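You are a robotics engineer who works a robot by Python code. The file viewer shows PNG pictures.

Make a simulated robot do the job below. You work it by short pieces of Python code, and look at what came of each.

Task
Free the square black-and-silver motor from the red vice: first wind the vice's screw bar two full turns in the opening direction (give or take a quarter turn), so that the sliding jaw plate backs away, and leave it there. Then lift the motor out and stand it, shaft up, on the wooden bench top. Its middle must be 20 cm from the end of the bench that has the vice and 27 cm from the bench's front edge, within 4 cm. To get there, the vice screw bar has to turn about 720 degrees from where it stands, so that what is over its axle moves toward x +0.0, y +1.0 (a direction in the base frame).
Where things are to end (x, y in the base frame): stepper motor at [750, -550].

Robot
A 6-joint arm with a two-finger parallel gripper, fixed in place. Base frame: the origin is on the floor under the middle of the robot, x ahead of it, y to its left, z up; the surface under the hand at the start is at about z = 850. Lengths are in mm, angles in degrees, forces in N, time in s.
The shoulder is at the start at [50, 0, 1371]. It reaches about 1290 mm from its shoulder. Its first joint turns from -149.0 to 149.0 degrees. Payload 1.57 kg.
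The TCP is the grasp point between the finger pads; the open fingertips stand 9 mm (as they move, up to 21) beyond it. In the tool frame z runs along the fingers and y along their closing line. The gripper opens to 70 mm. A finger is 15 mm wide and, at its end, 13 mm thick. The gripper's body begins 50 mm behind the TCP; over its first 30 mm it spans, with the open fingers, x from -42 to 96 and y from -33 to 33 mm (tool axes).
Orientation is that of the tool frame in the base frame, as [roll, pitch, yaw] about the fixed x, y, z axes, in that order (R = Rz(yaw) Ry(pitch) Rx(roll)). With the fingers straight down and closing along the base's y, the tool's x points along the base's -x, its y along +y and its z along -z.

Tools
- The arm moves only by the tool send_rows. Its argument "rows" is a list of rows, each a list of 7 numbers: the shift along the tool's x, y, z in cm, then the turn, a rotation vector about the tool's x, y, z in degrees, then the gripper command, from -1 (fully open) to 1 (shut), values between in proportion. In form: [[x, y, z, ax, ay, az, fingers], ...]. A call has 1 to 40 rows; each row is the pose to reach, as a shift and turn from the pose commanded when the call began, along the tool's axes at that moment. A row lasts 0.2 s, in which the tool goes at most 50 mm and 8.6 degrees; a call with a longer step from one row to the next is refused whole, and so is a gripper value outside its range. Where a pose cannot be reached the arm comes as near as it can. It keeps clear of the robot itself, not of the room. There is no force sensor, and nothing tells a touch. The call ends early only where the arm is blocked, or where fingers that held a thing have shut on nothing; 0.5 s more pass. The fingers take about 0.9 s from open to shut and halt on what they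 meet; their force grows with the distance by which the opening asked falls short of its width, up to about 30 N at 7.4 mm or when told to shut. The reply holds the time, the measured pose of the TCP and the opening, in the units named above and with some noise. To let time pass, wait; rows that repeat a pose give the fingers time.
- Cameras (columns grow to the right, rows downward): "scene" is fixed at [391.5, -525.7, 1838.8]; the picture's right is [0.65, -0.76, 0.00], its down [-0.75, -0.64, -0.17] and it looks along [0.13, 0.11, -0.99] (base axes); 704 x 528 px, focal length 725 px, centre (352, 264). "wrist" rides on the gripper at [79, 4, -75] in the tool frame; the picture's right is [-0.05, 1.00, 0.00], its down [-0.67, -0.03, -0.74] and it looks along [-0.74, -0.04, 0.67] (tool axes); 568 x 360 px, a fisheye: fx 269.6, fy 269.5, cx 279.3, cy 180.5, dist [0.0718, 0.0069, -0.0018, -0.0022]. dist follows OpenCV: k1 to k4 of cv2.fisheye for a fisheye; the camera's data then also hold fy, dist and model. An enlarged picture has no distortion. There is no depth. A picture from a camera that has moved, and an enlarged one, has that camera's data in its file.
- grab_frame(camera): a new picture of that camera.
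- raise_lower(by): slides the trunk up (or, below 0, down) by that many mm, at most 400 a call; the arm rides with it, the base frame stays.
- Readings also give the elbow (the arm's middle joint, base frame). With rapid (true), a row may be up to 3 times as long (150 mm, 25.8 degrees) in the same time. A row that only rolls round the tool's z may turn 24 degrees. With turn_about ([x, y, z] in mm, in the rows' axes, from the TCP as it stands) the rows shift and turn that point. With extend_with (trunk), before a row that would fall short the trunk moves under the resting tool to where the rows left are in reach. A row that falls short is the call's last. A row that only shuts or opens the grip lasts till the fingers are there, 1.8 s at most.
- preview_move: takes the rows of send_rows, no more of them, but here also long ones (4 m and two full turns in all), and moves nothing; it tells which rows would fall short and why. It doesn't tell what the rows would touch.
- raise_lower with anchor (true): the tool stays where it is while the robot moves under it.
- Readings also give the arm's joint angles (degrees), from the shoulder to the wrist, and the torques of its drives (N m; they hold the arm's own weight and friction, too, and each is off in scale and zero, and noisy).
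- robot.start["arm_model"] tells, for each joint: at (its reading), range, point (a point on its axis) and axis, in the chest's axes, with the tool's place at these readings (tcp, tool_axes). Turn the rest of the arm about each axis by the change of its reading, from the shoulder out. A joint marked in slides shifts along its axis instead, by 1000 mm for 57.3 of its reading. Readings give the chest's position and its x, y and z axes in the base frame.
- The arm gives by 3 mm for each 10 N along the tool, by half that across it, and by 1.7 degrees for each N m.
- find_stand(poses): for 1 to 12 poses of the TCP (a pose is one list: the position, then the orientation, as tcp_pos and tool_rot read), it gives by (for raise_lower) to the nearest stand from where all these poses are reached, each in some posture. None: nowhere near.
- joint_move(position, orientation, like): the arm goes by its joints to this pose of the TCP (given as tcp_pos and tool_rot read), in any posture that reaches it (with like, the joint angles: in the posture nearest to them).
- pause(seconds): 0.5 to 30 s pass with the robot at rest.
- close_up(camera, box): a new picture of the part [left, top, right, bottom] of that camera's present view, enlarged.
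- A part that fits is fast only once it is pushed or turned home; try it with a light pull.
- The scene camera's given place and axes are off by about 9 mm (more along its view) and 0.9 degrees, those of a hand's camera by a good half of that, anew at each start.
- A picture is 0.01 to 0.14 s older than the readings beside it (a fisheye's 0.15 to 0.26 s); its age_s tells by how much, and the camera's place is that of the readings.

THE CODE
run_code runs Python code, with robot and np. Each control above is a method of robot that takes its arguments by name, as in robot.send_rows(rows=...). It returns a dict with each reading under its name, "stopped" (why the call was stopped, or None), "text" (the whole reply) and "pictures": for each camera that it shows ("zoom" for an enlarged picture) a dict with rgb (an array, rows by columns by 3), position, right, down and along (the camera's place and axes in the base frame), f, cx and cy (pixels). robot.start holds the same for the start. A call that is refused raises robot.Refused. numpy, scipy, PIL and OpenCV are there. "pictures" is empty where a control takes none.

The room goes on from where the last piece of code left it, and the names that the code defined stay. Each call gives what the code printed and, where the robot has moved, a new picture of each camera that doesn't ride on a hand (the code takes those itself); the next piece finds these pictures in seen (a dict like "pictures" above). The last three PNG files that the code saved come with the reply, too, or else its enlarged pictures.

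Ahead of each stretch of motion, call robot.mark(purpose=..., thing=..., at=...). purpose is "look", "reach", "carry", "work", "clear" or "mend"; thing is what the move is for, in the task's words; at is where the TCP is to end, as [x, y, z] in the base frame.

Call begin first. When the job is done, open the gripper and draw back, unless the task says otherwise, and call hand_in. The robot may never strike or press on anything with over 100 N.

Request:
begin()

```text
The code runs in /workdir/runs/start0.
t: 0.0
tcp_pos: [646.2, -435.0, 1184.3]
tool_rot: [180.0, 0.0, 180.0]
width: 69.7
joint angles: [36.1, 0.0, 7.8, 7.0, 0.0, -90.0, -36.1]
joint torques: [-0.06, 0.08, 0.23, 0.04, -0.02, -0.04, 0.0]
elbow: [565.6, -373.5, 1368.4]
trunk travel left (down, up): [-866.0, 104.0]
chest position: [-0.4, -1.4, 1370.6]
chest axes: [[1.0, 0.0004, -0.0001], [-0.0004, 1.0, 0.0], [0.0001, 0.0, 1.0]]
at 0 s; pictures: scene
```

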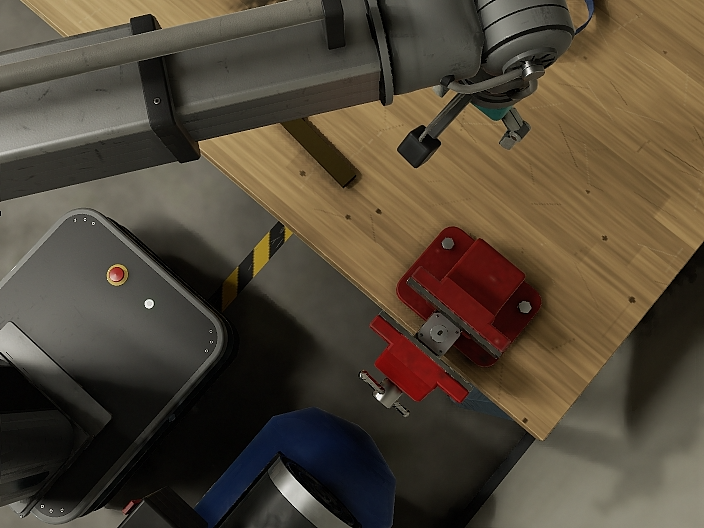

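```python
from PIL import Image
import json
s=robot.start
print({k:v for k,v in s.items() if k not in('pictures','text')})
p=s['pictures']['scene']
print({k:v for k,v in p.items() if k!='rgb'})
z=robot.close_up(camera='scene',box=[340,280,520,415+20])
print(z['text'])
Image.fromarray(z['pictures']['zoom']['rgb']).save('a.png')
w=robot.grab_frame(camera='wrist')
print(w['text'])
print({k:v for k,v in w['pictures']['wrist'].items() if k!='rgb'})
Image.fromarray(w['pictures']['wrist']['rgb']).save('b.png')
z2=robot.close_up(camera='scene',box=[340,355,430,430])
Image.fromarray(z2['pictures']['zoom']['rgb']).save('c.png')
```

```text
{'stopped': None, 't': 0.0, 'tcp_pos': [646.2, -435.0, 1184.3], 'tool_rot': [180.0, 0.0, 180.0], 'width': 69.7, 'joint angles': [36.1, 0.0, 7.8, 7.0, 0.0, -90.0, -36.1], 'joint torques': [-0.06, 0.08, 0.23, 0.04, -0.02, -0.04, 0.0], 'elbow': [565.6, -373.5, 1368.4], 'trunk travel left (down, up)': [-866.0, 104.0], 'chest position': [-0.4, -1.4, 1370.6], 'chest axes': [[1.0, 0.0004, -0.0001], [-0.0004, 1.0, 0.0], [0.0001, 0.0, 1.0]], 'arm_model': {'at': [36.08, 0.0, 7.78, 6.99, 0.0, -89.99, -36.09], 'range': [[-147.0, 147.0], [0.0, 0.0], [0.0, 18.0], [0.0, 18.0], [-164.0, 164.0], [-115.0, 115.0], [-172.0, 172.0]], 'point': [[49.9, 0.0, -109.8], [49.9, 0.0, 0.2], [450.6, -291.9, 0.2], [565.3, -375.5, 0.2], [565.3, -375.5, 0.2], [646.2, -434.4, 0.2], [646.2, -434.4, -64.8]], 'axis': [[0.0001, 0.0, -1.0], [0.0, 0.0, 0.0], [0.8082, -0.5889, 0.0001], [0.8082, -0.5889, 0.0001], [0.8082, -0.5889, 0.0001], [-0.5889, -0.8082, 0.0], [0.0002, -0.0002, -1.0]], 'slides': [False, False, True, True, False, False, False], 'tcp': [646.2, -434.4, -185.9], 'tool_axes': [[-1.0, -0.0003, -0.0002], [-0.0003, 1.0, -0.0002], [0.0002, -0.0002, -1.0]]}}
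{'position': array([ 391.5, -525.7, 1838.8]), 'right': array([ 0.6497, -0.7602,  0.    ]), 'down': array([-0.7498, -0.6408, -0.165 ]), 'along': array([ 0.1254,  0.1072, -0.9863]), 'f': 725.3, 'cx': 352.0, 'cy': 264.0, 'age_s': 0.101}
3.41 times; it has an f, cx and cy of its own
taken
{'position': array([ 567.8, -430.4, 1259.2]), 'right': array([5.250e-02, 9.986e-01, 3.000e-04]), 'down': array([ 0.6661, -0.0352,  0.745 ]), 'along': array([ 0.744 , -0.0389, -0.667 ]), 'f': 269.6, 'cx': 279.3, 'cy': 180.5, 'fy': 269.5, 'dist': array([ 0.0718,  0.0069, -0.0018, -0.0022]), 'model': 'fisheye', 'age_s': 0.228}
at 0 s; pictures: a.png, b.png, c.png
```

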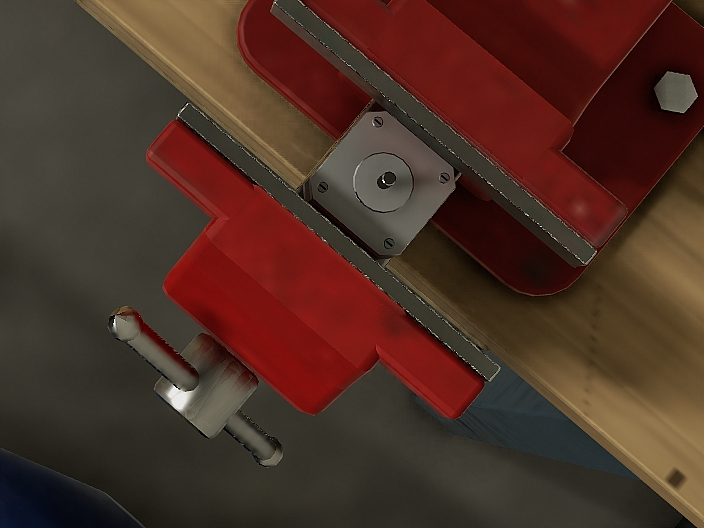

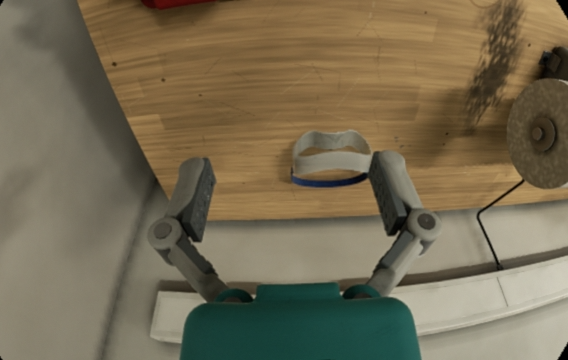

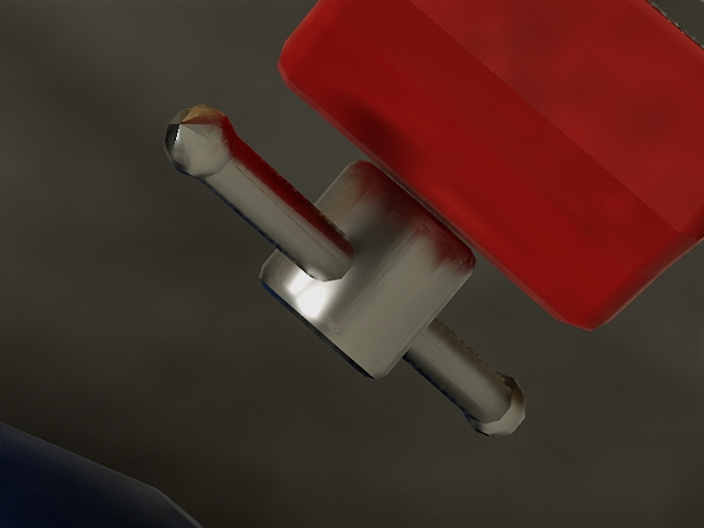

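```python
import cv2
from scipy.spatial.transform import Rotation as Rot
def ray(p,u,v):
    if p.get('model')=='fisheye':
        K=np.array([[p['f'],0,p['cx']],[0,p['fy'],p['cy']],[0,0,1.]])
        x,y=cv2.fisheye.undistortPoints(np.array([[[u,v]]],float),K,np.array(p['dist'],float))[0,0]
    else:
        x=(u-p['cx'])/p['f']; y=(v-p['cy'])/p['f']
    d=np.array(p['along'])+x*np.array(p['right'])+y*np.array(p['down'])
    return d/np.linalg.norm(d)
def atz(p,u,v,zz):
    d=ray(p,u,v); o=np.array(p['position']); return o+d*(zz-o[2])/d[2]
S0=s['pictures']['scene']; Z1=z['pictures']['zoom']; Z2=z2['pictures']['zoom']; W0=w['pictures']['wrist']
for P in (Z1,Z2): print({k:v for k,v in P.items() if k!='rgb'})
for uv in [(541,440),(200,152),(703,242),(22,0),(380,305)]: print(uv,atz(S0,*uv,850).round(1))
for uv in [(77,0),(110,85),(160,185),(230,219),(350,214),(480,208),(560,200),(330,160)]: print('w',uv,atz(W0,*uv,850).round(1))
def zoom(cam,box,name):
    r=robot.close_up(camera=cam,box=box); P=r['pictures']['zoom']; Image.fromarray(P['rgb']).save(name); return P
Za=zoom('scene',[110,300,414,528],'a.png')
Zb=zoom('scene',[380,30,580,180],'b.png')
Zc=zoom('scene',[340,210,660,450],'c.png')
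```

```text
{'position': array([ 391.5, -525.7, 1838.8]), 'right': array([ 0.6497, -0.7602,  0.    ]), 'down': array([-0.7498, -0.6408, -0.165 ]), 'along': array([ 0.1254,  0.1072, -0.9863]), 'f': 2470.8, 'cx': 86.3, 'cy': -54.5, 'age_s': 0.101}
{'position': array([ 391.5, -525.7, 1838.8]), 'right': array([ 0.6497, -0.7602,  0.    ]), 'down': array([-0.7498, -0.6408, -0.165 ]), 'along': array([ 0.1254,  0.1072, -0.9863]), 'f': 5106.4, 'cx': 119.7, 'cy': -640.6, 'age_s': 0.101}
(541, 440) [ 500.1 -763.1  850. ]
(200, 152) [ 499.6 -149.6  850. ]
(703, 242) [ 857.6 -768.8  850. ]
(22, 0) [501.2 207.  850. ]
(380, 305) [ 498.9 -484.4  850. ]
w (77, 0) [ 591.7 -743.3  850. ]
w (110, 85) [ 749.6 -746.2  850. ]
w (160, 185) [1025.3 -746.6  850. ]
w (230, 219) [1175.8 -598.2  850. ]
w (350, 214) [1170.4 -269.9  850. ]
w (480, 208) [1184.2  157.9  850. ]
w (560, 200) [1184.   557.2  850. ]
w (330, 160) [ 964.9 -343.6  850. ]
at 0 s; pictures: a.png, b.png, c.png
```

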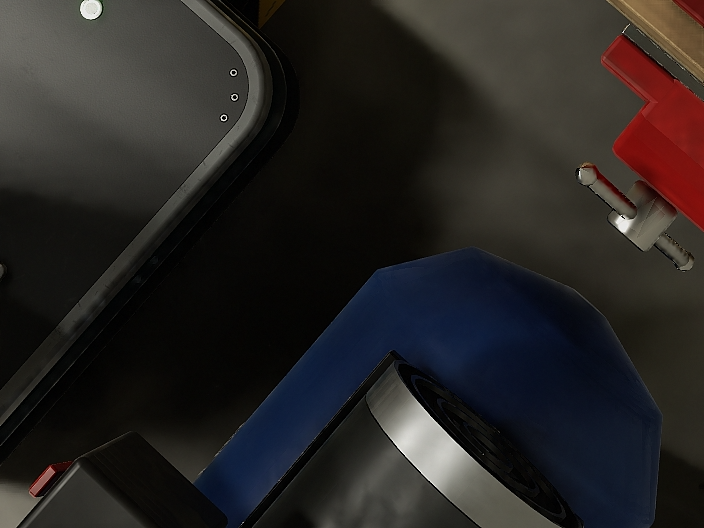

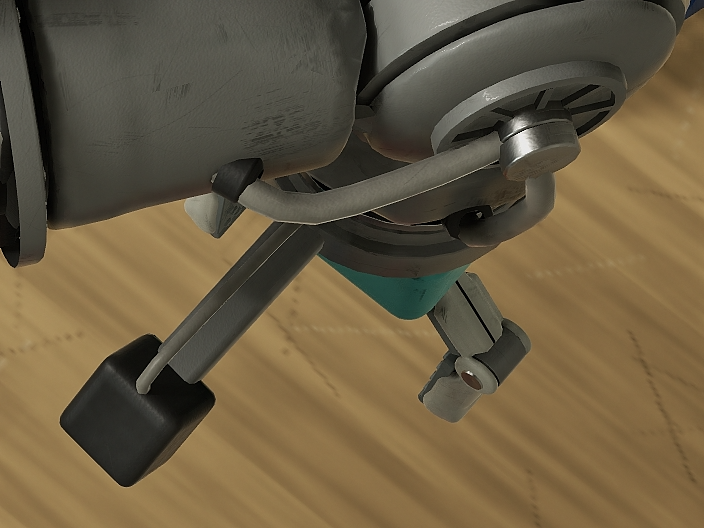

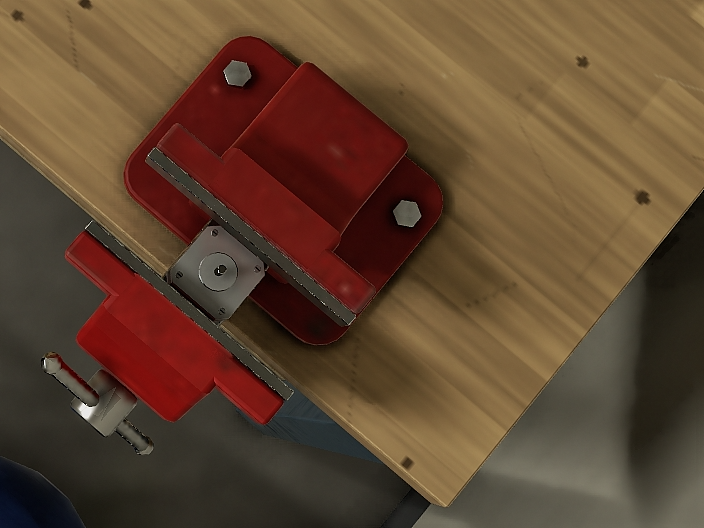

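```python
from scipy.spatial.transform import Slerp
from scipy.interpolate import CubicSpline
def RPY(r): return Rot.from_euler('xyz',r,degrees=True)
R0=RPY([180,0,180])
def Rp(p): return Rot.from_euler('y',-p,degrees=True)*R0   # pitch tool from down toward +x
cmd={'p':np.array(s['tcp_pos'],float),'R':R0,'g':-1.0}
def mkrows(poses,frm=None):
    c=frm or cmd; rows=[]
    for p,R,g in poses:
        d=c['R'].inv().apply(np.array(p)-c['p'])/10
        rv=(c['R'].inv()*R).as_rotvec(degrees=True)
        rows.append([float(x) for x in (*d,*rv,g)])
    return rows
def show(r):
    print({k:r[k] for k in ('t','stopped','tcp_pos','tool_rot','width','joint angles','joint torques','chest position') if k in r})
def send(poses,**kw):
    r=robot.send_rows(rows=mkrows(poses),**kw); show(r)
    if r['stopped'] is None:
        cmd.update(p=np.array(poses[-1][0],float),R=poses[-1][1],g=poses[-1][2])
    else: print('STOPPED',r['text'])
    return r
def path(way,n,frm=None):
    c=frm or cmd
    P=np.array([c['p']]+[w_[0] for w_ in way],float); Rs=Rot.concatenate([c['R']]+[w_[1] for w_ in way]); G=[c['g']]+[w_[2] for w_ in way]
    d=[max(np.linalg.norm(P[i+1]-P[i]),3*np.degrees((Rs[i].inv()*Rs[i+1]).magnitude()),1e-3) for i in range(len(way))]
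    t=np.r_[0,np.cumsum(d)]; t/=t[-1]
    cs=CubicSpline(t,P,bc_type='natural'); sl=Slerp(t,Rs)
    u=np.arange(1,n+1)/n; u=np.clip(0.5-0.5*np.cos(np.pi*u),0,1)
    return [(cs(x),sl(x),float(np.interp(x,t,G))) for x in u]
pv=robot.preview_move(rows=mkrows([([420,-540,1100],Rp(10),-1),([340,-557,920],Rp(45),-1),([350,-557,900],Rp(90),1),([380,-607,890],Rp(90),1),([380,-557,830],Rp(90),1),([380,-507,890],Rp(90),1)]))
print(pv['text'])
print(atz(Zb,440,405,1177).round(1), atz(Z1,387,181,965).round(1), atz(Z2,367,270,890).round(1))
```

```text
would fall short: row 1, 2, 3, 4, 5, 6 (row 1: the arm can't take that pose from this posture; short by 259.0 mm and 10.0 degrees; no clear posture reaches the last pose from here; with extend_with the robot looks for a place from which the rows are in reach)
[ 657.4 -489.9 1177. ] [ 507.5 -566.2  965. ] [ 413.1 -566.7  890. ]
at 0 s; pictures: scene
```

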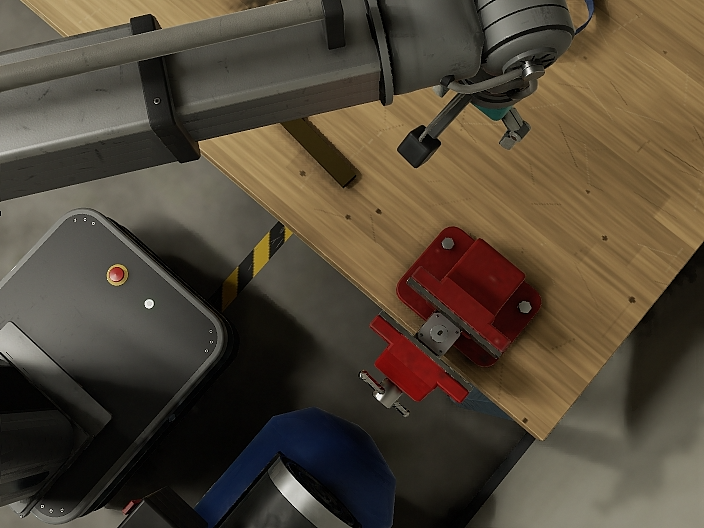

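```python
for dz in (-10,-20,-30,-40,-50,-60,-80,-120,20,40,60,80):
    pv=robot.preview_move(rows=mkrows([(cmd['p']+[0,0,dz],R0,-1)])); print(dz,pv['text'])
print({k:v for k,v in pv.items() if k not in('pictures',)})
pv=robot.preview_move(rows=mkrows([(cmd['p']+[0,0,-10*i],R0,-1) for i in range(1,15)])); print(pv['text'])
pv=robot.preview_move(rows=mkrows([([420,-540,1184.3],R0,-1)])); print(pv['text'])
print(robot.find_stand(poses=[[380,-557,890,*Rp(89.9).as_euler('xyz',degrees=True)]])['text'])
print(robot.find_stand(poses=[[380,-557,840,*Rp(89.9).as_euler('xyz',degrees=True)],[380,-557,940,*Rp(89.9).as_euler('xyz',degrees=True)]])['text'])
print([m for m in dir(robot) if not m.startswith('_')])
```

```text
-10 would fall short: row 1 (row 1: the arm can't take that pose from this posture; short by 10.0 mm and 0.0 degrees; no clear posture reaches the last pose from here; with extend_with the robot looks for a place from which the rows are in reach)
-20 would fall short: row 1 (row 1: the arm can't take that pose from this posture; short by 20.0 mm and 0.0 degrees; no clear posture reaches the last pose from here; with extend_with the robot looks for a place from which the rows are in reach)
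-30 would fall short: row 1 (row 1: the arm can't take that pose from this posture; short by 30.0 mm and 0.0 degrees; no clear posture reaches the last pose from here; with extend_with the robot looks for a place from which the rows are in reach)
-40 would fall short: row 1 (row 1: the arm can't take that pose from this posture; short by 40.0 mm and 0.0 degrees; no clear posture reaches the last pose from here; with extend_with the robot looks for a place from which the rows are in reach)
-50 would fall short: row 1 (row 1: the arm can't take that pose from this posture; short by 50.0 mm and 0.0 degrees; the last pose is in reach with the trunk moved by -50.0 mm; with extend_with the robot looks for a place from which the rows are in reach)
-60 would fall short: row 1 (row 1: the arm can't take that pose from this posture; short by 60.0 mm and 0.0 degrees; no clear posture reaches the last pose from here; with extend_with the robot looks for a place from which the rows are in reach)
-80 would fall short: row 1 (row 1: the arm can't take that pose from this posture; short by 80.0 mm and 0.0 degrees; no clear posture reaches the last pose from here; with extend_with the robot looks for a place from which the rows are in reach)
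-120 would fall short: row 1 (row 1: the arm can't take that pose from this posture; short by 120.0 mm and 0.0 degrees; no clear posture reaches the last pose from here; with extend_with the robot looks for a place from which the rows are in reach)
20 would fall short: row 1 (row 1: the arm can't take that pose from this posture; short by 20.0 mm and 0.0 degrees; no clear posture reaches the last pose from here; with extend_with the robot looks for a place from which the rows are in reach)
40 would fall short: row 1 (row 1: the arm can't take that pose from this posture; short by 40.0 mm and 0.0 degrees; no clear posture reaches the last pose from here; with extend_with the robot looks for a place from which the rows are in reach)
60 would fall short: row 1 (row 1: the arm can't take that pose from this posture; short by 60.0 mm and 0.0 degrees; no clear posture reaches the last pose from here; with extend_with the robot looks for a place from which the rows are in reach)
80 would fall short: row 1 (row 1: the arm can't take that pose from this posture; short by 80.0 mm and 0.0 degrees; no clear posture reaches the last pose from here; with extend_with the robot looks for a place from which the rows are in reach)
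{'stopped': None, 'text': "would fall short: row 1 (row 1: the arm can't take that pose from this posture; short by 80.0 mm and 0.0 degrees; no clear posture reaches the last pose from here; with extend_with the robot looks for a place from which the rows are in reach)", 'would fall short': "row 1 (row 1: the arm can't take that pose from this posture; short by 80.0 mm and 0.0 degrees; no clear posture reaches the last pose from here; with extend_with the robot looks for a place from which the rows are in reach)"}
would fall short: row 1, 2, 3, 4, 5, 6, 7, 8, 9, 10, 11, 12, 13, 14 (row 1: the arm can't take that pose from this posture; short by 10.0 mm and 0.0 degrees; no clear posture reaches the last pose from here; with extend_with the robot looks for a place from which the rows are in reach)
every row is in reach
by: None
by: None
['Refused', 'start']
at 0 s; pictures: scene
```

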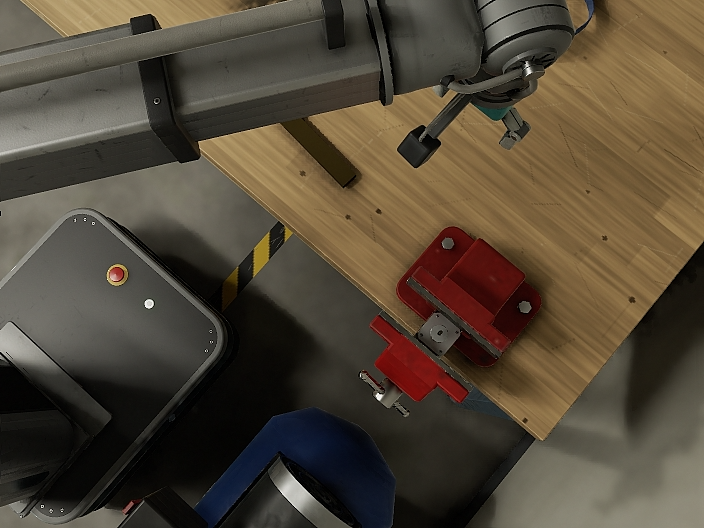

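```python
L=186.1
RS=Rot.from_matrix(np.array([[0,1,0],[0,0,1],[1,0,0]],float).T)  # tool x=+Y, y=+Z, z=+X
def ease(n,a=0.25):
    t=np.linspace(0,1,2001); v=np.clip(np.minimum(t,1-t)/a,0,1); v=0.5-0.5*np.cos(np.pi*v); c=np.cumsum(v); c=(c-c[0])/(c[-1]-c[0])
    return np.interp(np.arange(1,n+1)/n,t,c)
def wc(c=None):
    c=c or cmd; return c['p']-L*c['R'].apply([0,0,1])
def wpath(wxy,R,g,n,a=0.25):
    w0=wc(); w1=np.array([*wxy,w0[2]]); sl=Slerp([0,1],Rot.concatenate([cmd['R'],R])); out=[]
    for u in ease(n,a):
        Ru=sl(min(u,1)); out.append((w0+(w1-w0)*u+L*Ru.apply([0,0,1]),Ru,cmd['g']+(g-cmd['g'])*u))
    return out
P=wpath([330-L,-553],RS,-1,20)
pv=robot.preview_move(rows=mkrows(P)); print(pv['text'])
if 'every row' in pv['text']:
    robot.mark(purpose='reach',thing="vice's screw bar",at=[330,-553,890])
    r=send(P)
    W1=robot.grab_frame(camera='wrist')['pictures']['wrist']; Image.fromarray(W1['rgb']).save('a.png')
```

```text
every row is in reach
{'t': 4.3, 'stopped': None, 'tcp_pos': [330.4, -550.8, 1370.0], 'tool_rot': [89.7, 0.1, 90.1], 'width': 69.7, 'joint angles': [80.3, 0.0, 2.7, 1.9, 90.3, -80.4, -0.2], 'joint torques': [-0.44, 0.1, 0.07, 0.15, 1.25, 0.1, -0.02], 'chest position': [-0.2, 1.5, 1368.8]}
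at 4 s; pictures: scene, a.png
```

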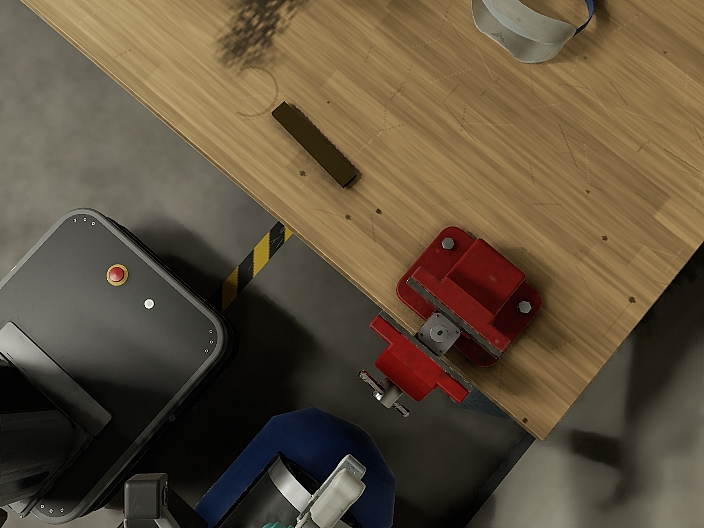

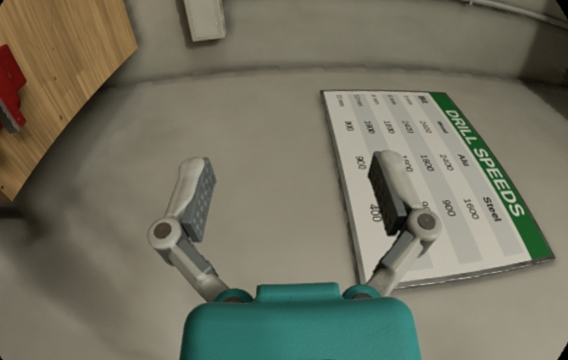

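```python
S1=seen['scene']; r1=r
ZS1=zoom('scene',[270,430,400,528],'c.png')
robot.mark(purpose='reach',thing="vice's screw bar",at=[330,-553,890])
r=robot.raise_lower(by=-340); show(r); r2=r
cmd['p']=cmd['p']+[0,0,-340]
def wrist(name,scale=2):
    g=robot.grab_frame(camera='wrist'); P=g['pictures']['wrist']
    Image.fromarray(P['rgb']).resize((568*scale,360*scale),Image.LANCZOS).save(name); return P
W2=wrist('a.png')
print({k:v for k,v in W2.items() if k!='rgb'})
def proj(p,X):
    d=np.array(X,float)-p['position']; x,y,zz=d@p['right'],d@p['down'],d@p['along']
    if p.get('model')=='fisheye':
        rr=np.hypot(x,y); th=np.arctan2(rr,zz); k=p['dist']; td=th*(1+k[0]*th**2+k[1]*th**4+k[2]*th**6+k[3]*th**8)
        return np.array([p['cx']+p['f']*td*x/rr,p['cy']+p['fy']*td*y/rr])
    return np.array([p['cx']+p['f']*x/zz,p['cy']+p['f']*y/zz])
print(proj(W2,[398,-553,890]))
ZS2=zoom('scene',[260,340,460,490],'b.png')
```

```text
{'t': 8.8, 'stopped': None, 'tcp_pos': [330.4, -553.4, 1030.6], 'tool_rot': [90.0, 0.2, 90.1], 'width': 69.7, 'joint angles': [80.3, 0.0, 2.7, 1.9, 90.0, -80.4, -0.2], 'joint torques': [0.28, 0.1, 0.26, 0.2, 1.13, -0.09, 0.05], 'chest position': [0.0, -1.2, 1031.0]}
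{'position': array([ 255.3, -474.5, 1035.4]), 'right': array([-7.000e-04, -5.020e-02,  9.987e-01]), 'down': array([-0.7416, -0.6699, -0.0341]), 'along': array([ 0.6708, -0.7408, -0.0367]), 'f': 269.6, 'cx': 279.3, 'cy': 180.5, 'fy': 269.5, 'dist': array([ 0.0718,  0.0069, -0.0018, -0.0022]), 'model': 'fisheye', 'age_s': 0.225}
[ 78.88062207 112.07775216]
at 9 s; pictures: scene, c.png, a.png, b.png
```

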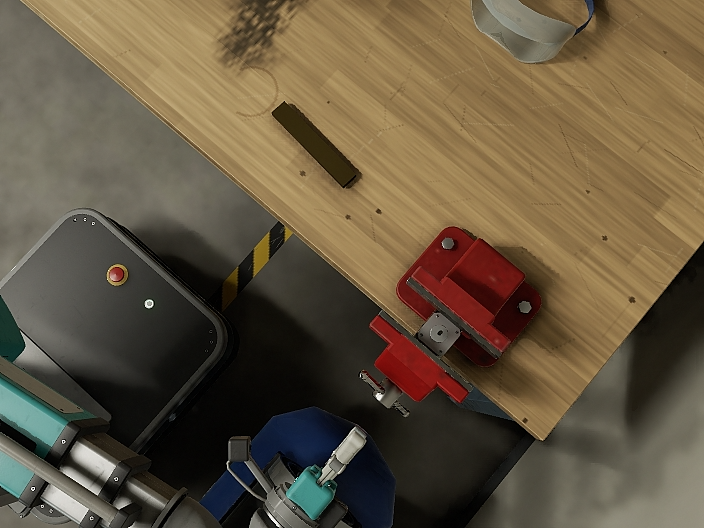

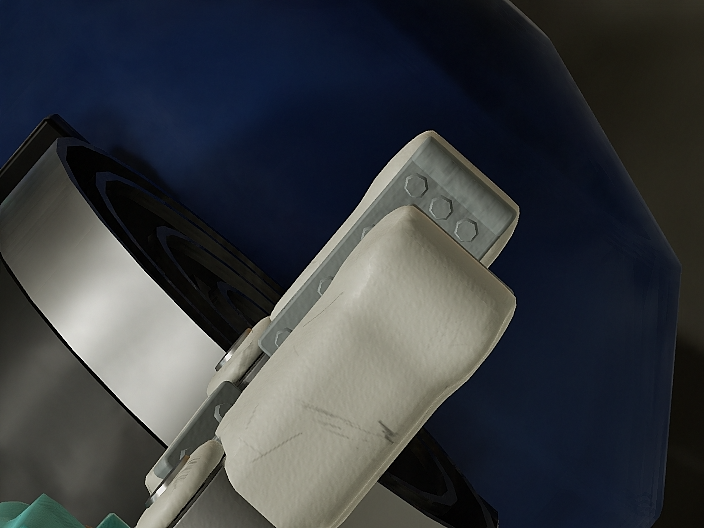

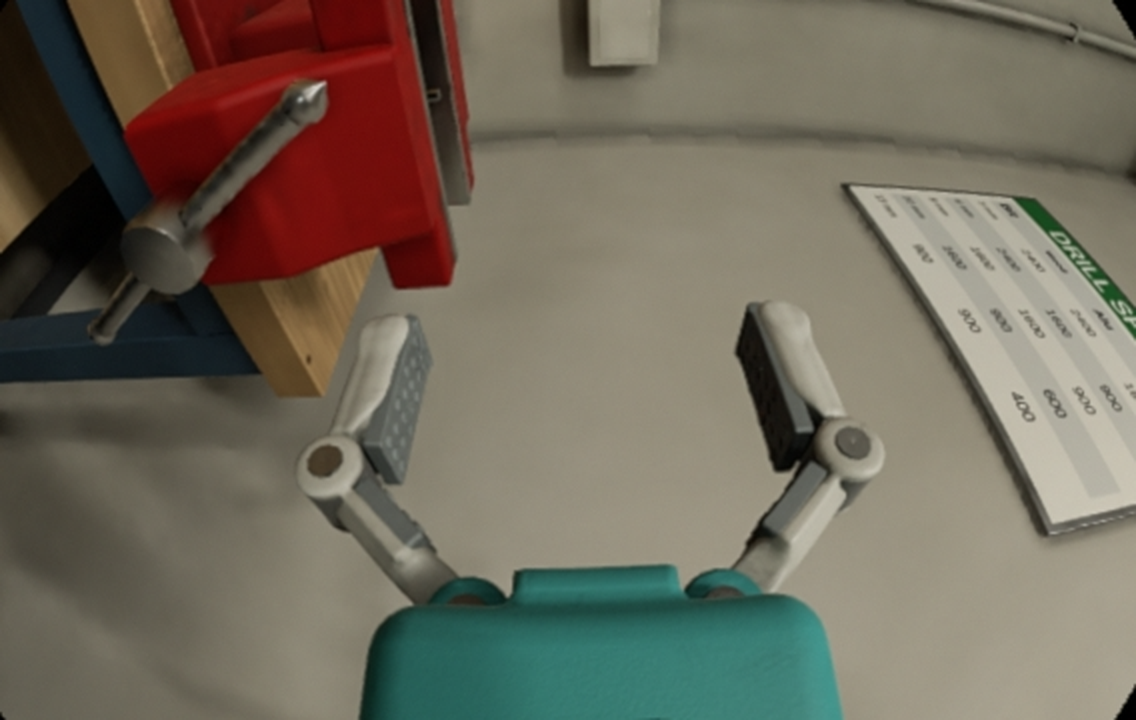

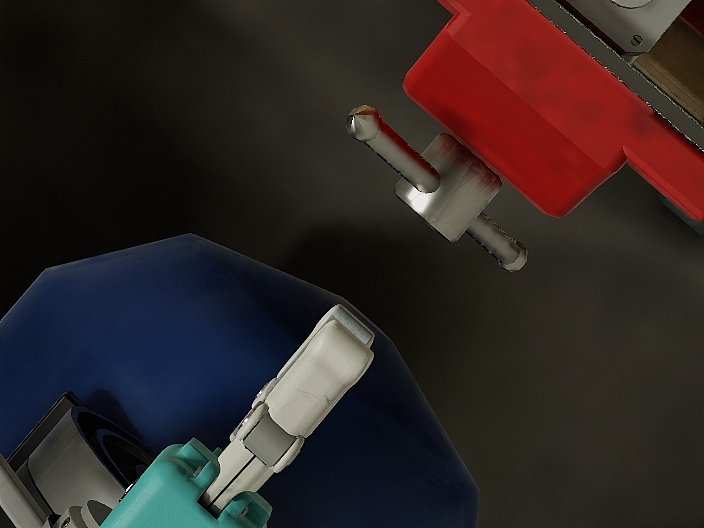

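```python
S2=seen['scene']
ZW2=zoom('wrist',[30,25,180,185],'a.png')
ZW2b=zoom('wrist',[130,10,260,210],'b.png')
ZW2c=zoom('wrist',[170,130,430,260],'c.png')
def tri(obs):
    A=np.zeros((3,3)); b=np.zeros(3); rs=[]
    for p,u,v in obs:
        d=ray(p,u,v); M=np.eye(3)-np.outer(d,d); A+=M; b+=M@p['position']; rs.append((M,p['position']))
    X=np.linalg.solve(A,b); return X.round(1),[round(float(np.linalg.norm(M@(X-o))),1) for M,o in rs]
print('lower tip',atz(ZS2,356,319,1030.6-34.85), 'true 339.4,-553.4')
print('lower tip',atz(ZS1,474,171,1370-34.85), 'true 339.4,-550.8')
print(ZW2['rgb'].shape,ZW2['f'])
```

```text
lower tip [ 359.69095969 -566.51616321  995.75      ] true 339.4,-553.4
lower tip [ 355.37911887 -561.55296198 1335.15      ] true 339.4,-550.8
(568, 568, 3) 581.5
at 9 s; pictures: a.png, b.png, c.png
```

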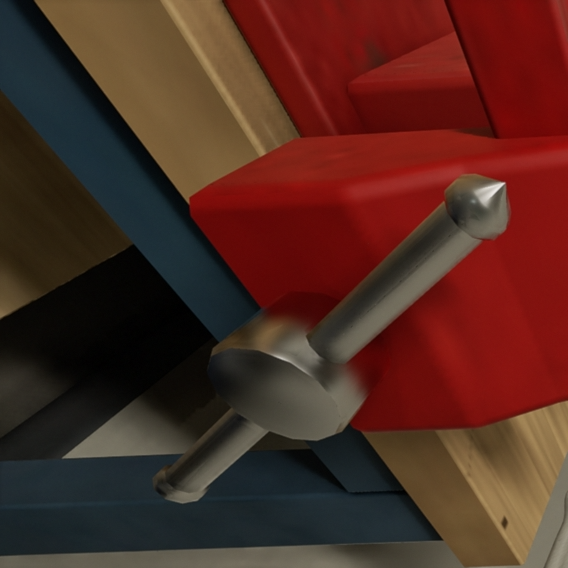

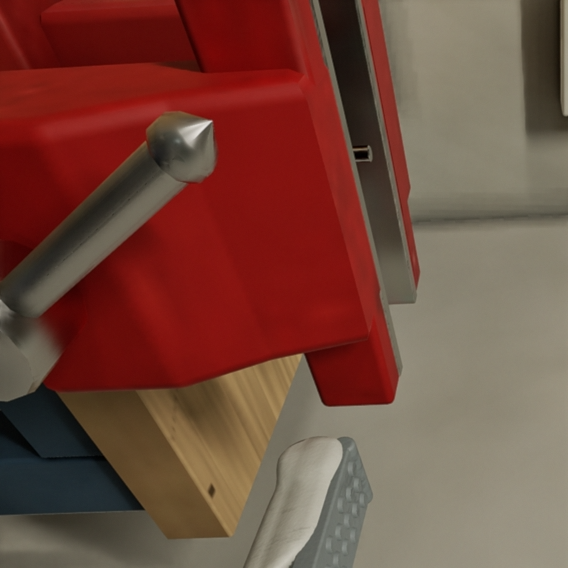

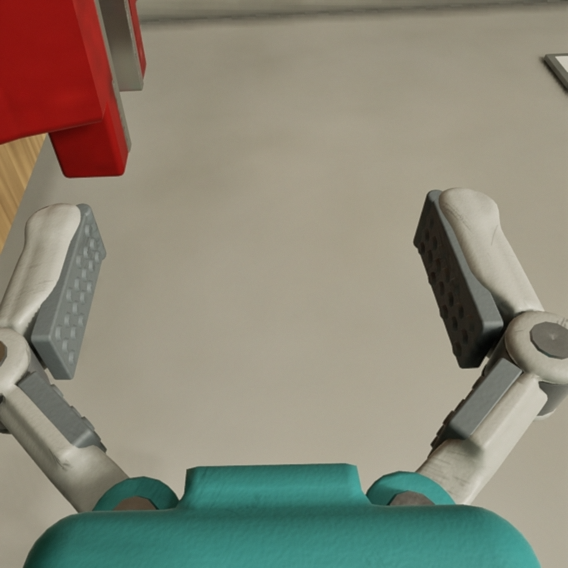

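```python
from scipy.optimize import least_squares
def corr(p,x,rd=None):
    q=dict(p)
    if rd is None:
        dR=Rot.from_rotvec(x[3:6],degrees=True); q['position']=p['position']+x[0:3]
    else:
        Rt=RPY(rd['tool_rot']); dR=Rot.from_rotvec(Rt.apply(x[9:12]),degrees=True); q['position']=p['position']+Rt.apply(x[6:9])
    for k in('right','down','along'): q[k]=dR.apply(np.array(p[k]))
    return q
def T(rd,v): return np.array(rd['tcp_pos'])+RPY(rd['tool_rot']).apply(np.array(v,float))
pts={
'corner':([480,-750,850],[(Zc,None,445,506),(ZW2b,r2,231,536),(W1,r1,11,201)]),
'k0':([490,-720,850],[(Zc,None,406.5,463),(ZW2b,r2,211,491),(ZW2,r2,504,523)]),
'k1':([700,-730,850],[(Zc,None,642,197),(W0,s,114,64)]),
'k2':([750,-640,850],[(Zc,None,582,62),(W0,s,163,80)]),
'bartip':([392,-515,945],[(Z2,None,181,123),(ZW2,r2,504,183),(ZW2b,r2,212,122)]),
'ballA':([392,-515,940],[(Z2,None,199,140),(ZW2,r2,478,207)]),
'ballB':([392,-590,840],[(Z2,None,494,404),(ZW2,r2,181,479)]),
'hubf':([380,-553,890],[(Z2,None,316,329),(ZW2,r2,274,394)]),
'shaft':([488,-553,980],[(Z1,None,388,179),(ZW2b,r2,370,153)]),
'fj':([510,-625,980],[(Z1,None,585,265),(ZW2b,r2,416,302)]),
'mj':([465,-625,980],[(Z1,None,499,369),(ZW2b,r2,402,372)]),
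}
onbench=['corner','k0','k1','k2']
h=34.85
def solve(pts,extra=None):
    names=list(pts)
    def res(x):
        e=list(x[0:3]/np.array([7,7,12]))+list(x[3:6]/0.7)+list(x[6:9]/4)+list(x[9:12]/0.45)
        a,zt,zb,zbench=x[12:16]; e+=[(a-7.3)/0.7,(zt-9)/0.7,(zb+20)/10,(zbench-850)/3]
        for i,n in enumerate(names):
            X=x[16+3*i:19+3*i]
            for p,rd,u,v in pts[n][1]:
                q=corr(p,x,rd); dist=np.linalg.norm(X-q['position']); sg=np.hypot(1.2,0.6*p['f']/dist)*(2 if n.startswith('ball') else 1)
                e+=list((proj(q,X)-[u,v])/sg)
            if n in onbench: e.append((X[2]-zbench)/0.7)
        for tp,uv in [((a,-h,zt),(91,206)),((-a,-h,zt),(106,253)),((a,h,zt),(427,191)),((-a,h,zt),(414,241)),((a,-h,zb),(52,343)),((-a,-h,zb),(73,377)),((a,h,zb),(482,328)),((-a,h,zb),(459,366))]:
            e+=list((proj(corr(ZW2c,x,r2),T(r2,tp))-uv)/2)
        for p,rd,tp,uv,sg in [(ZS1,r1,(0,-h,zt),(474,171),5),(ZS1,r1,(0,h+3,zt),(464,247),6),(ZS2,r2,(0,-h,zt),(356,319),2),(ZS2,r2,(0,h+3,zt),(353,334),3),(Zb,s,(0,-h-9,zt-2),(440,409),8)]:
            e+=list((proj(corr(p,x),T(rd,tp))-uv)/sg)
        if extra: e+=extra(x)
        return np.array(e)
    x0=np.r_[np.zeros(12),7.3,9,-20,850,np.concatenate([pts[n][0] for n in names])].astype(float)
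    o=least_squares(res,x0); sd=np.sqrt(np.diag(np.linalg.inv(o.jac.T@o.jac)))
    print('cost',o.cost,len(o.fun),'max',np.abs(o.fun).max().round(1),np.abs(o.fun).argmax()); print(o.x[:16].round(2))
    out={}
    for i,n in enumerate(names): out[n]=o.x[16+3*i:19+3*i]; print(n,out[n].round(1),sd[16+3*i:19+3*i].round(1))
    return o.x,out
X,Q=solve(pts)
d=Q['ballA']-Q['ballB']; print((Q['ballA']+Q['ballB'])/2,np.linalg.norm(d),np.degrees(np.arctan2(d[1],d[2])))
```

```text
cost 25.791439028546794 96 max 2.1 94
[-8.2100e+00  7.4800e+00  8.2200e+00  4.1000e-01  7.4000e-01  3.2000e-01
  2.4800e+00 -6.3100e+00  3.1900e+00  8.0000e-02 -2.0000e-02 -2.1000e-01
  6.7700e+00  9.5000e+00 -2.2980e+01  8.4931e+02]
corner [ 482.5 -750.   849.2] [1.1 1.5 1.4]
k0 [ 487.4 -716.7  849.5] [1.1 1.4 1.3]
k1 [ 710.2 -726.1  849.3] [1.6 1.9 1.5]
k2 [ 754.  -645.2  849.3] [1.8 1.8 1.5]
bartip [ 390.1 -510.6  968.7] [1.  0.5 0.6]
ballA [ 390.  -514.6  961.4] [1.4 0.9 1.4]
ballB [ 390.8 -589.4  832.2] [1.4 1.3 2.3]
hubf [ 379.1 -551.8  896.9] [1.  0.7 1.1]
shaft [ 488.7 -551.8  973.3] [1.  0.8 0.9]
fj [ 510.7 -622.5  974.5] [1. 1. 1.]
mj [ 462.8 -623.4  974.1] [0.9 0.9 0.9]
[ 390.38867801 -552.00992629  896.80099166] 149.26667804220804 30.05789626581488
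at 9 s; pictures: none, as the robot has not moved
```

```python
robot.mark(purpose='reach',thing="vice's screw bar",at=[330,-553,897])
r=robot.raise_lower(by=-133.5); show(r); r3=r
cmd['p']=cmd['p']+[0,0,-133.5]; print(cmd['p'])
W3=wrist('a.png')
ZW3=zoom('wrist',[150,0,410,190],'b.png')
ZS3=zoom('scene',[320,340,450,460],'c.png')
```

```text
{'t': 10.8, 'stopped': None, 'tcp_pos': [330.6, -552.7, 896.8], 'tool_rot': [90.0, 0.2, 90.1], 'width': 69.7, 'joint angles': [80.4, 0.0, 2.7, 2.0, 90.0, -80.5, -0.2], 'joint torques': [0.06, 0.06, 0.32, 0.09, 1.11, 0.0, 0.07], 'chest position': [0.6, -0.1, 896.6]}
[ 330.  -553.   896.9]
at 11 s; pictures: scene, a.png, b.png, c.png
```

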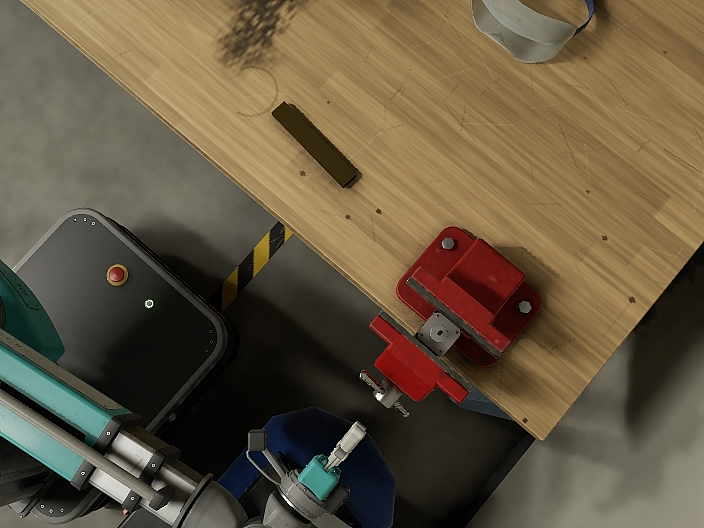

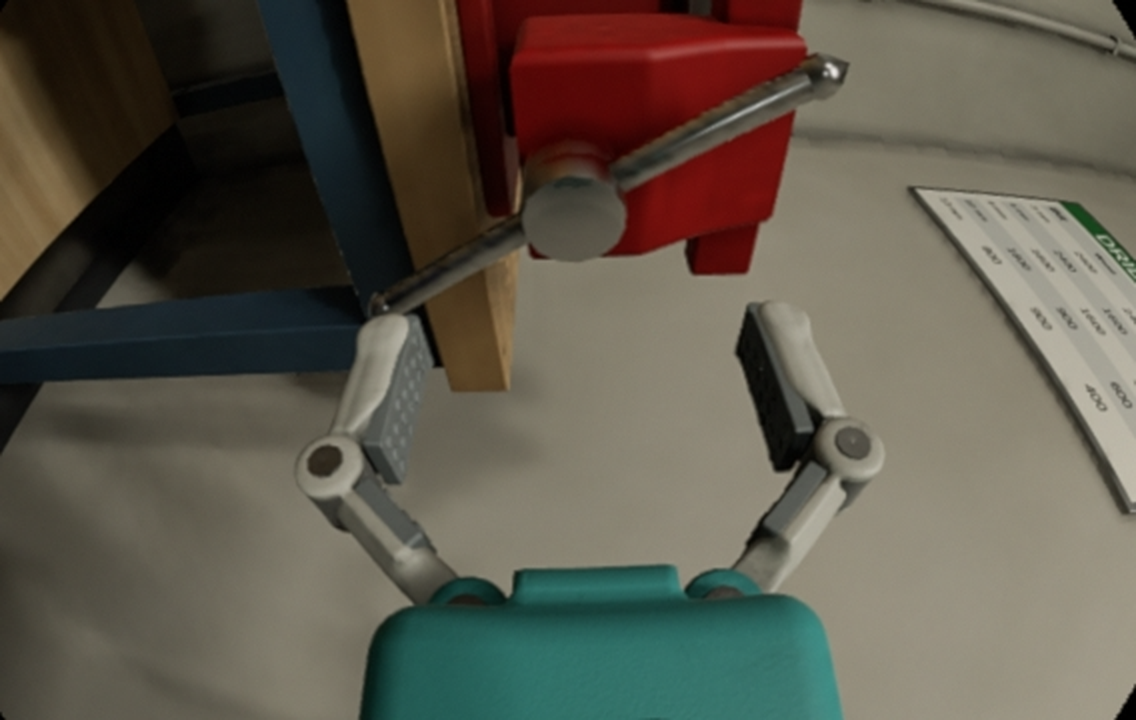

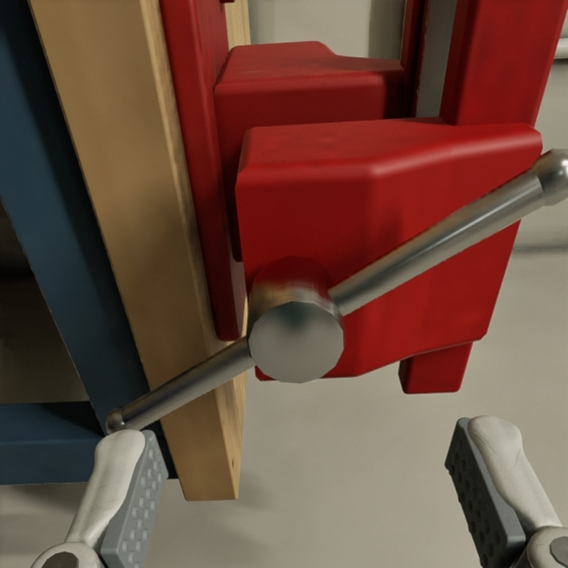

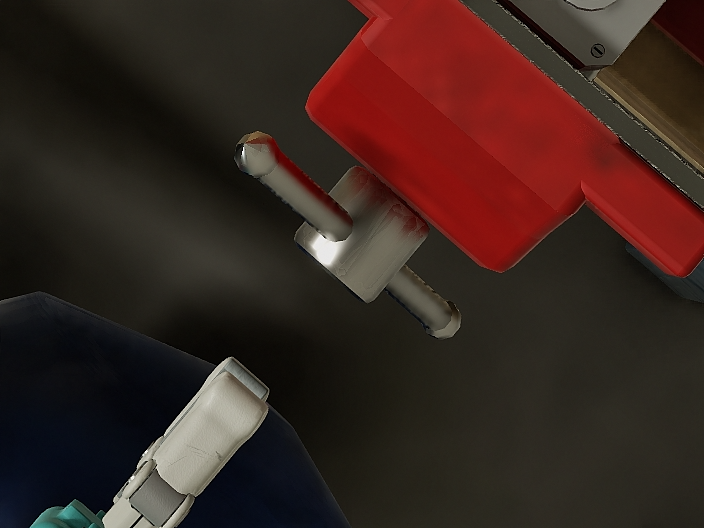

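```python
pts['corner'][1].append((ZW3,r3,239,499)); pts['k0'][1].append((ZW3,r3,232.5,463))
pts['hubf'][1].append((ZW3,r3,296,342)); pts['bartip'][1].append((W3,r3,424.5,31.5)); pts['ballA'][1].append((W3,r3,413,38)); pts['ballB'][1].append((ZW3,r3,121,422))
def extra(x):
    zt=x[13]
    return list((proj(corr(ZS3,x),T(r3,(0,-h,zt)))-(251,373))/2.5)
X,Q=solve(pts,extra)
d=Q['ballA']-Q['ballB']; print((Q['ballA']+Q['ballB'])/2,np.linalg.norm(d),np.degrees(np.arctan2(d[1],d[2])))
C=lambda p,rd=None: corr(p,X,rd)
print('body bottom +y',tri([(C(ZW2,r2),192,206),(C(ZW3,r3),238,178)]))
print('body bend +y',tri([(C(ZW2,r2),345,195),(C(ZW3,r3),373,172),(C(ZS3),309,108)]))
print('body bend -y',tri([(C(ZW2,r2),478,427),(C(ZW3,r3),358,376),(C(ZS3),497,270)]))
print('body bottom -y',tri([(C(ZW2,r2),355,428),(C(ZW3,r3),258,379)]))
print('body top +y',tri([(C(ZW2b,r2),303,80),(C(ZW3,r3),539,135),(C(ZS3),366,40)]))
for nm,uv in [('face',(400,188)),('hub back',(425,225)),('hub front',(330,274)),('hub side',(323,197)),('hub side2',(403,266))]: print(nm,atz(C(ZS3),*uv,900).round(1))
print('bar w',atz(C(ZS3),291,203,930).round(1),atz(C(ZS3),313,178,930).round(1))
```

```text
cost 33.40544053352185 110 max 1.9 94
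[-8.7200e+00  5.9600e+00  6.5700e+00  5.4000e-01  6.8000e-01  1.3000e-01
  2.7700e+00 -5.9500e+00  2.8700e+00  5.0000e-02 -5.0000e-02  4.0000e-02
  6.8000e+00  9.5100e+00 -2.3220e+01  8.4886e+02]
corner [ 482.1 -748.8  848.8] [1.  1.2 1. ]
k0 [ 487.2 -715.8  848.9] [1.  1.1 1. ]
k1 [ 709.4 -726.1  848.8] [1.4 1.7 1.2]
k2 [ 753.6 -645.5  848.8] [1.5 1.6 1.2]
bartip [ 390.9 -510.4  968.3] [0.9 0.4 0.5]
ballA [ 390.4 -514.2  961.3] [1.3 0.8 1. ]
ballB [ 391.3 -588.9  830.5] [1.2 1.  1.4]
hubf [ 379.7 -551.2  896. ] [0.8 0.5 0.6]
shaft [ 488.8 -551.5  973.4] [1.  0.7 0.8]
fj [ 510.4 -622.2  974.3] [1.  0.9 1. ]
mj [ 462.6 -623.   973.9] [0.9 0.8 0.9]
[ 390.83072058 -551.53387219  895.93906105] 150.6097156982008 29.7183909891784
body bottom +y (array([ 411.2, -517.1,  880.8]), [0.5, 0.5])
body bend +y (array([ 410.8, -516.8,  919.2]), [0.6, 0.4, 0.5])
body bend -y (array([ 410.7, -587. ,  919.7]), [0.8, 0.6, 0.5])
body bottom -y (array([ 409.6, -585.2,  880.5]), [0.2, 0.2])
body top +y (array([ 433.7, -516.2,  973.3]), [1.2, 1.0, 0.8])
face [ 410.8 -551.4  900. ]
hub back [ 407.4 -563.8  900. ]
hub front [ 378.7 -551.9  900. ]
hub side [ 394.2 -536.1  900. ]
hub side2 [ 394.2 -566.5  900. ]
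bar w [ 386.7 -529.8  930. ] [ 396. -530.  930.]
at 11 s; pictures: none, as the robot has not moved
```

```python
AY,AZ,RC=-551.5,896.0,54.0
ZWR=wc()[2]; print(ZWR)
def tip_pose(tip,g=1.0):
    al=np.arcsin((tip[2]-ZWR)/(L+21)); R=Rot.from_euler('y',-al)*RS
    return (np.array(tip,float)-21*R.apply([0,0,1]),R,g)
def circ(phi,x): return np.array([x,AY+RC*np.sin(np.radians(phi)),AZ+RC*np.cos(np.radians(phi))])
B0=cmd['p']+[21,0,0]; B2=circ(-2,401.5); B1=np.array([358,B2[1],B2[2]])
P=[tip_pose((1-u)**2*B0+2*u*(1-u)*B1+u*u*B2) for u in ease(10,0.35)]
pv=robot.preview_move(rows=mkrows(P+[tip_pose(circ(a,401.5)) for a in range(13,373,15)])); print(pv['text'])
if 'every row' in pv['text']:
    robot.mark(purpose='reach',thing="vice's screw bar",at=[float(v) for v in P[-1][0]])
    r=send(P); r4=r; print(P[-1][0])
    W4=wrist('a.png')
    ZS4=zoom('scene',[320,340,450,460],'c.png')
```

```text
896.8999999999999
every row is in reach
{'t': 13.1, 'stopped': None, 'tcp_pos': [381.5, -551.8, 945.0], 'tool_rot': [75.2, 0.1, 90.1], 'width': 0.0, 'joint angles': [74.7, 0.0, 3.0, 2.3, 105.3, -75.4, -4.1], 'joint torques': [-0.16, 0.06, 0.1, 0.26, 1.16, -0.04, 0.01], 'chest position': [0.6, -0.1, 896.6]}
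[ 381.20111762 -553.38457282  944.58608487]
at 13 s; pictures: scene, a.png, c.png
```

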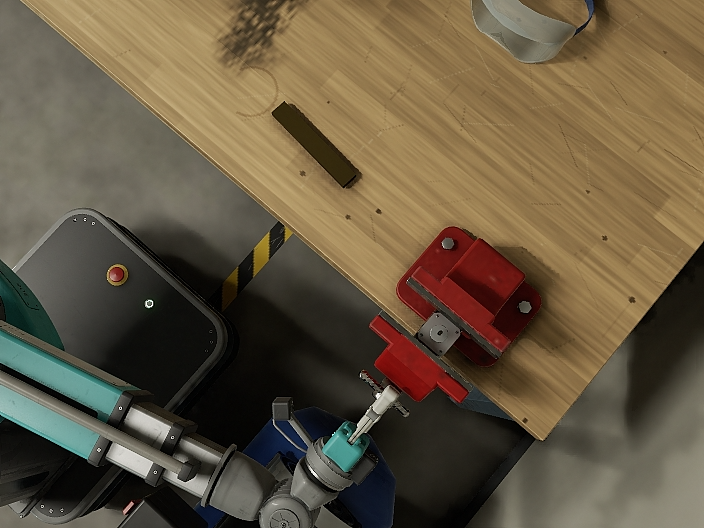

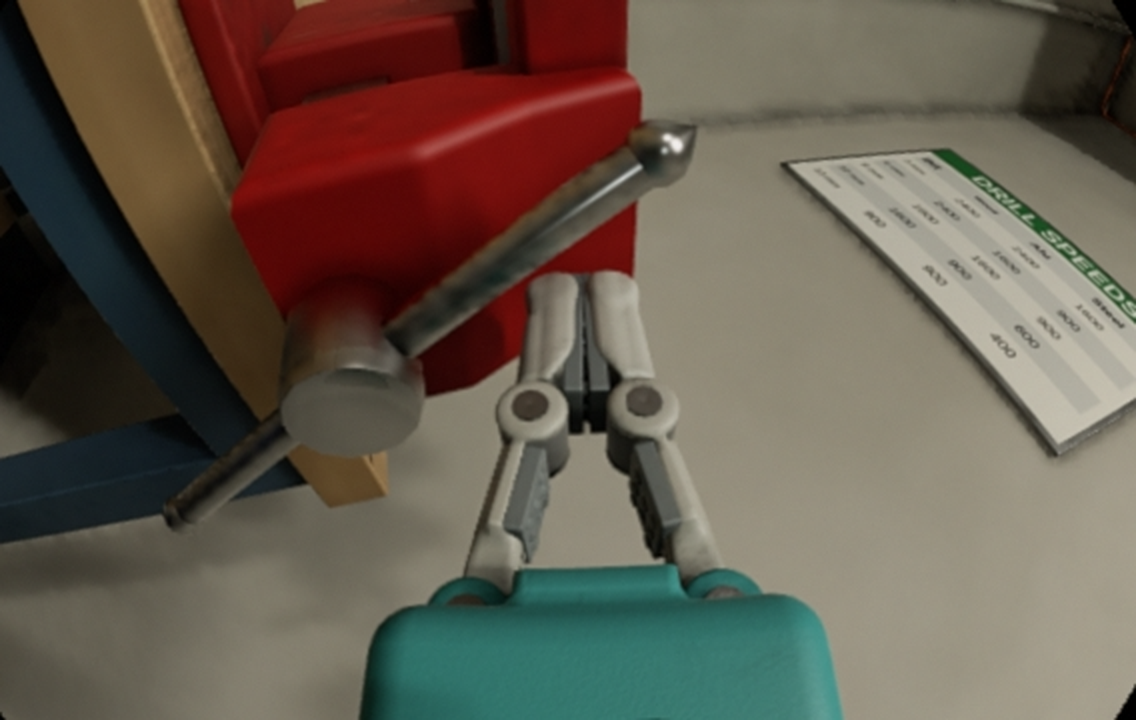

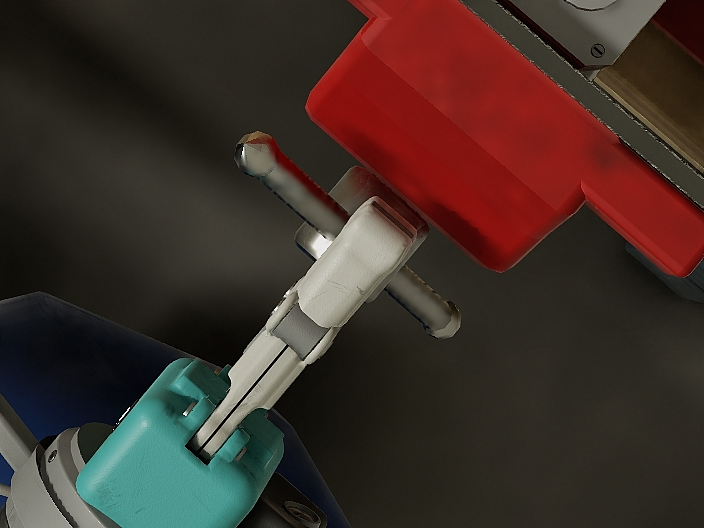

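```python
print('tip',atz(C(ZS4),396,212,950).round(1))
robot.mark(purpose='work',thing="vice's screw bar",at=[float(v) for v in tip_pose(circ(180,400.5))[0]])
P=[tip_pose(circ(-2+182*u,401.5-1.0*u)) for u in ease(20,0.25)]
r=send(P); r5=r; print(P[-1][0])
W5=wrist('a.png')
ZS5=zoom('scene',[320,340,450,460],'c.png')
ZS5b=zoom('scene',[340,280,520,435],'b.png')
```

```text
tip [ 403.6 -553.1  950. ]
{'t': 17.2, 'stopped': None, 'tcp_pos': [379.5, -549.7, 847.9], 'tool_rot': [105.5, 0.2, 90.0], 'width': 0.0, 'joint angles': [74.6, 0.0, 2.9, 2.2, 74.0, -75.1, 4.2], 'joint torques': [1.08, 0.08, 2.24, 2.19, 1.31, 0.52, 0.0], 'chest position': [0.6, -0.0, 896.4]}
[ 380.25129899 -551.5         847.56687591]
at 17 s; pictures: scene, a.png, c.png, b.png
```

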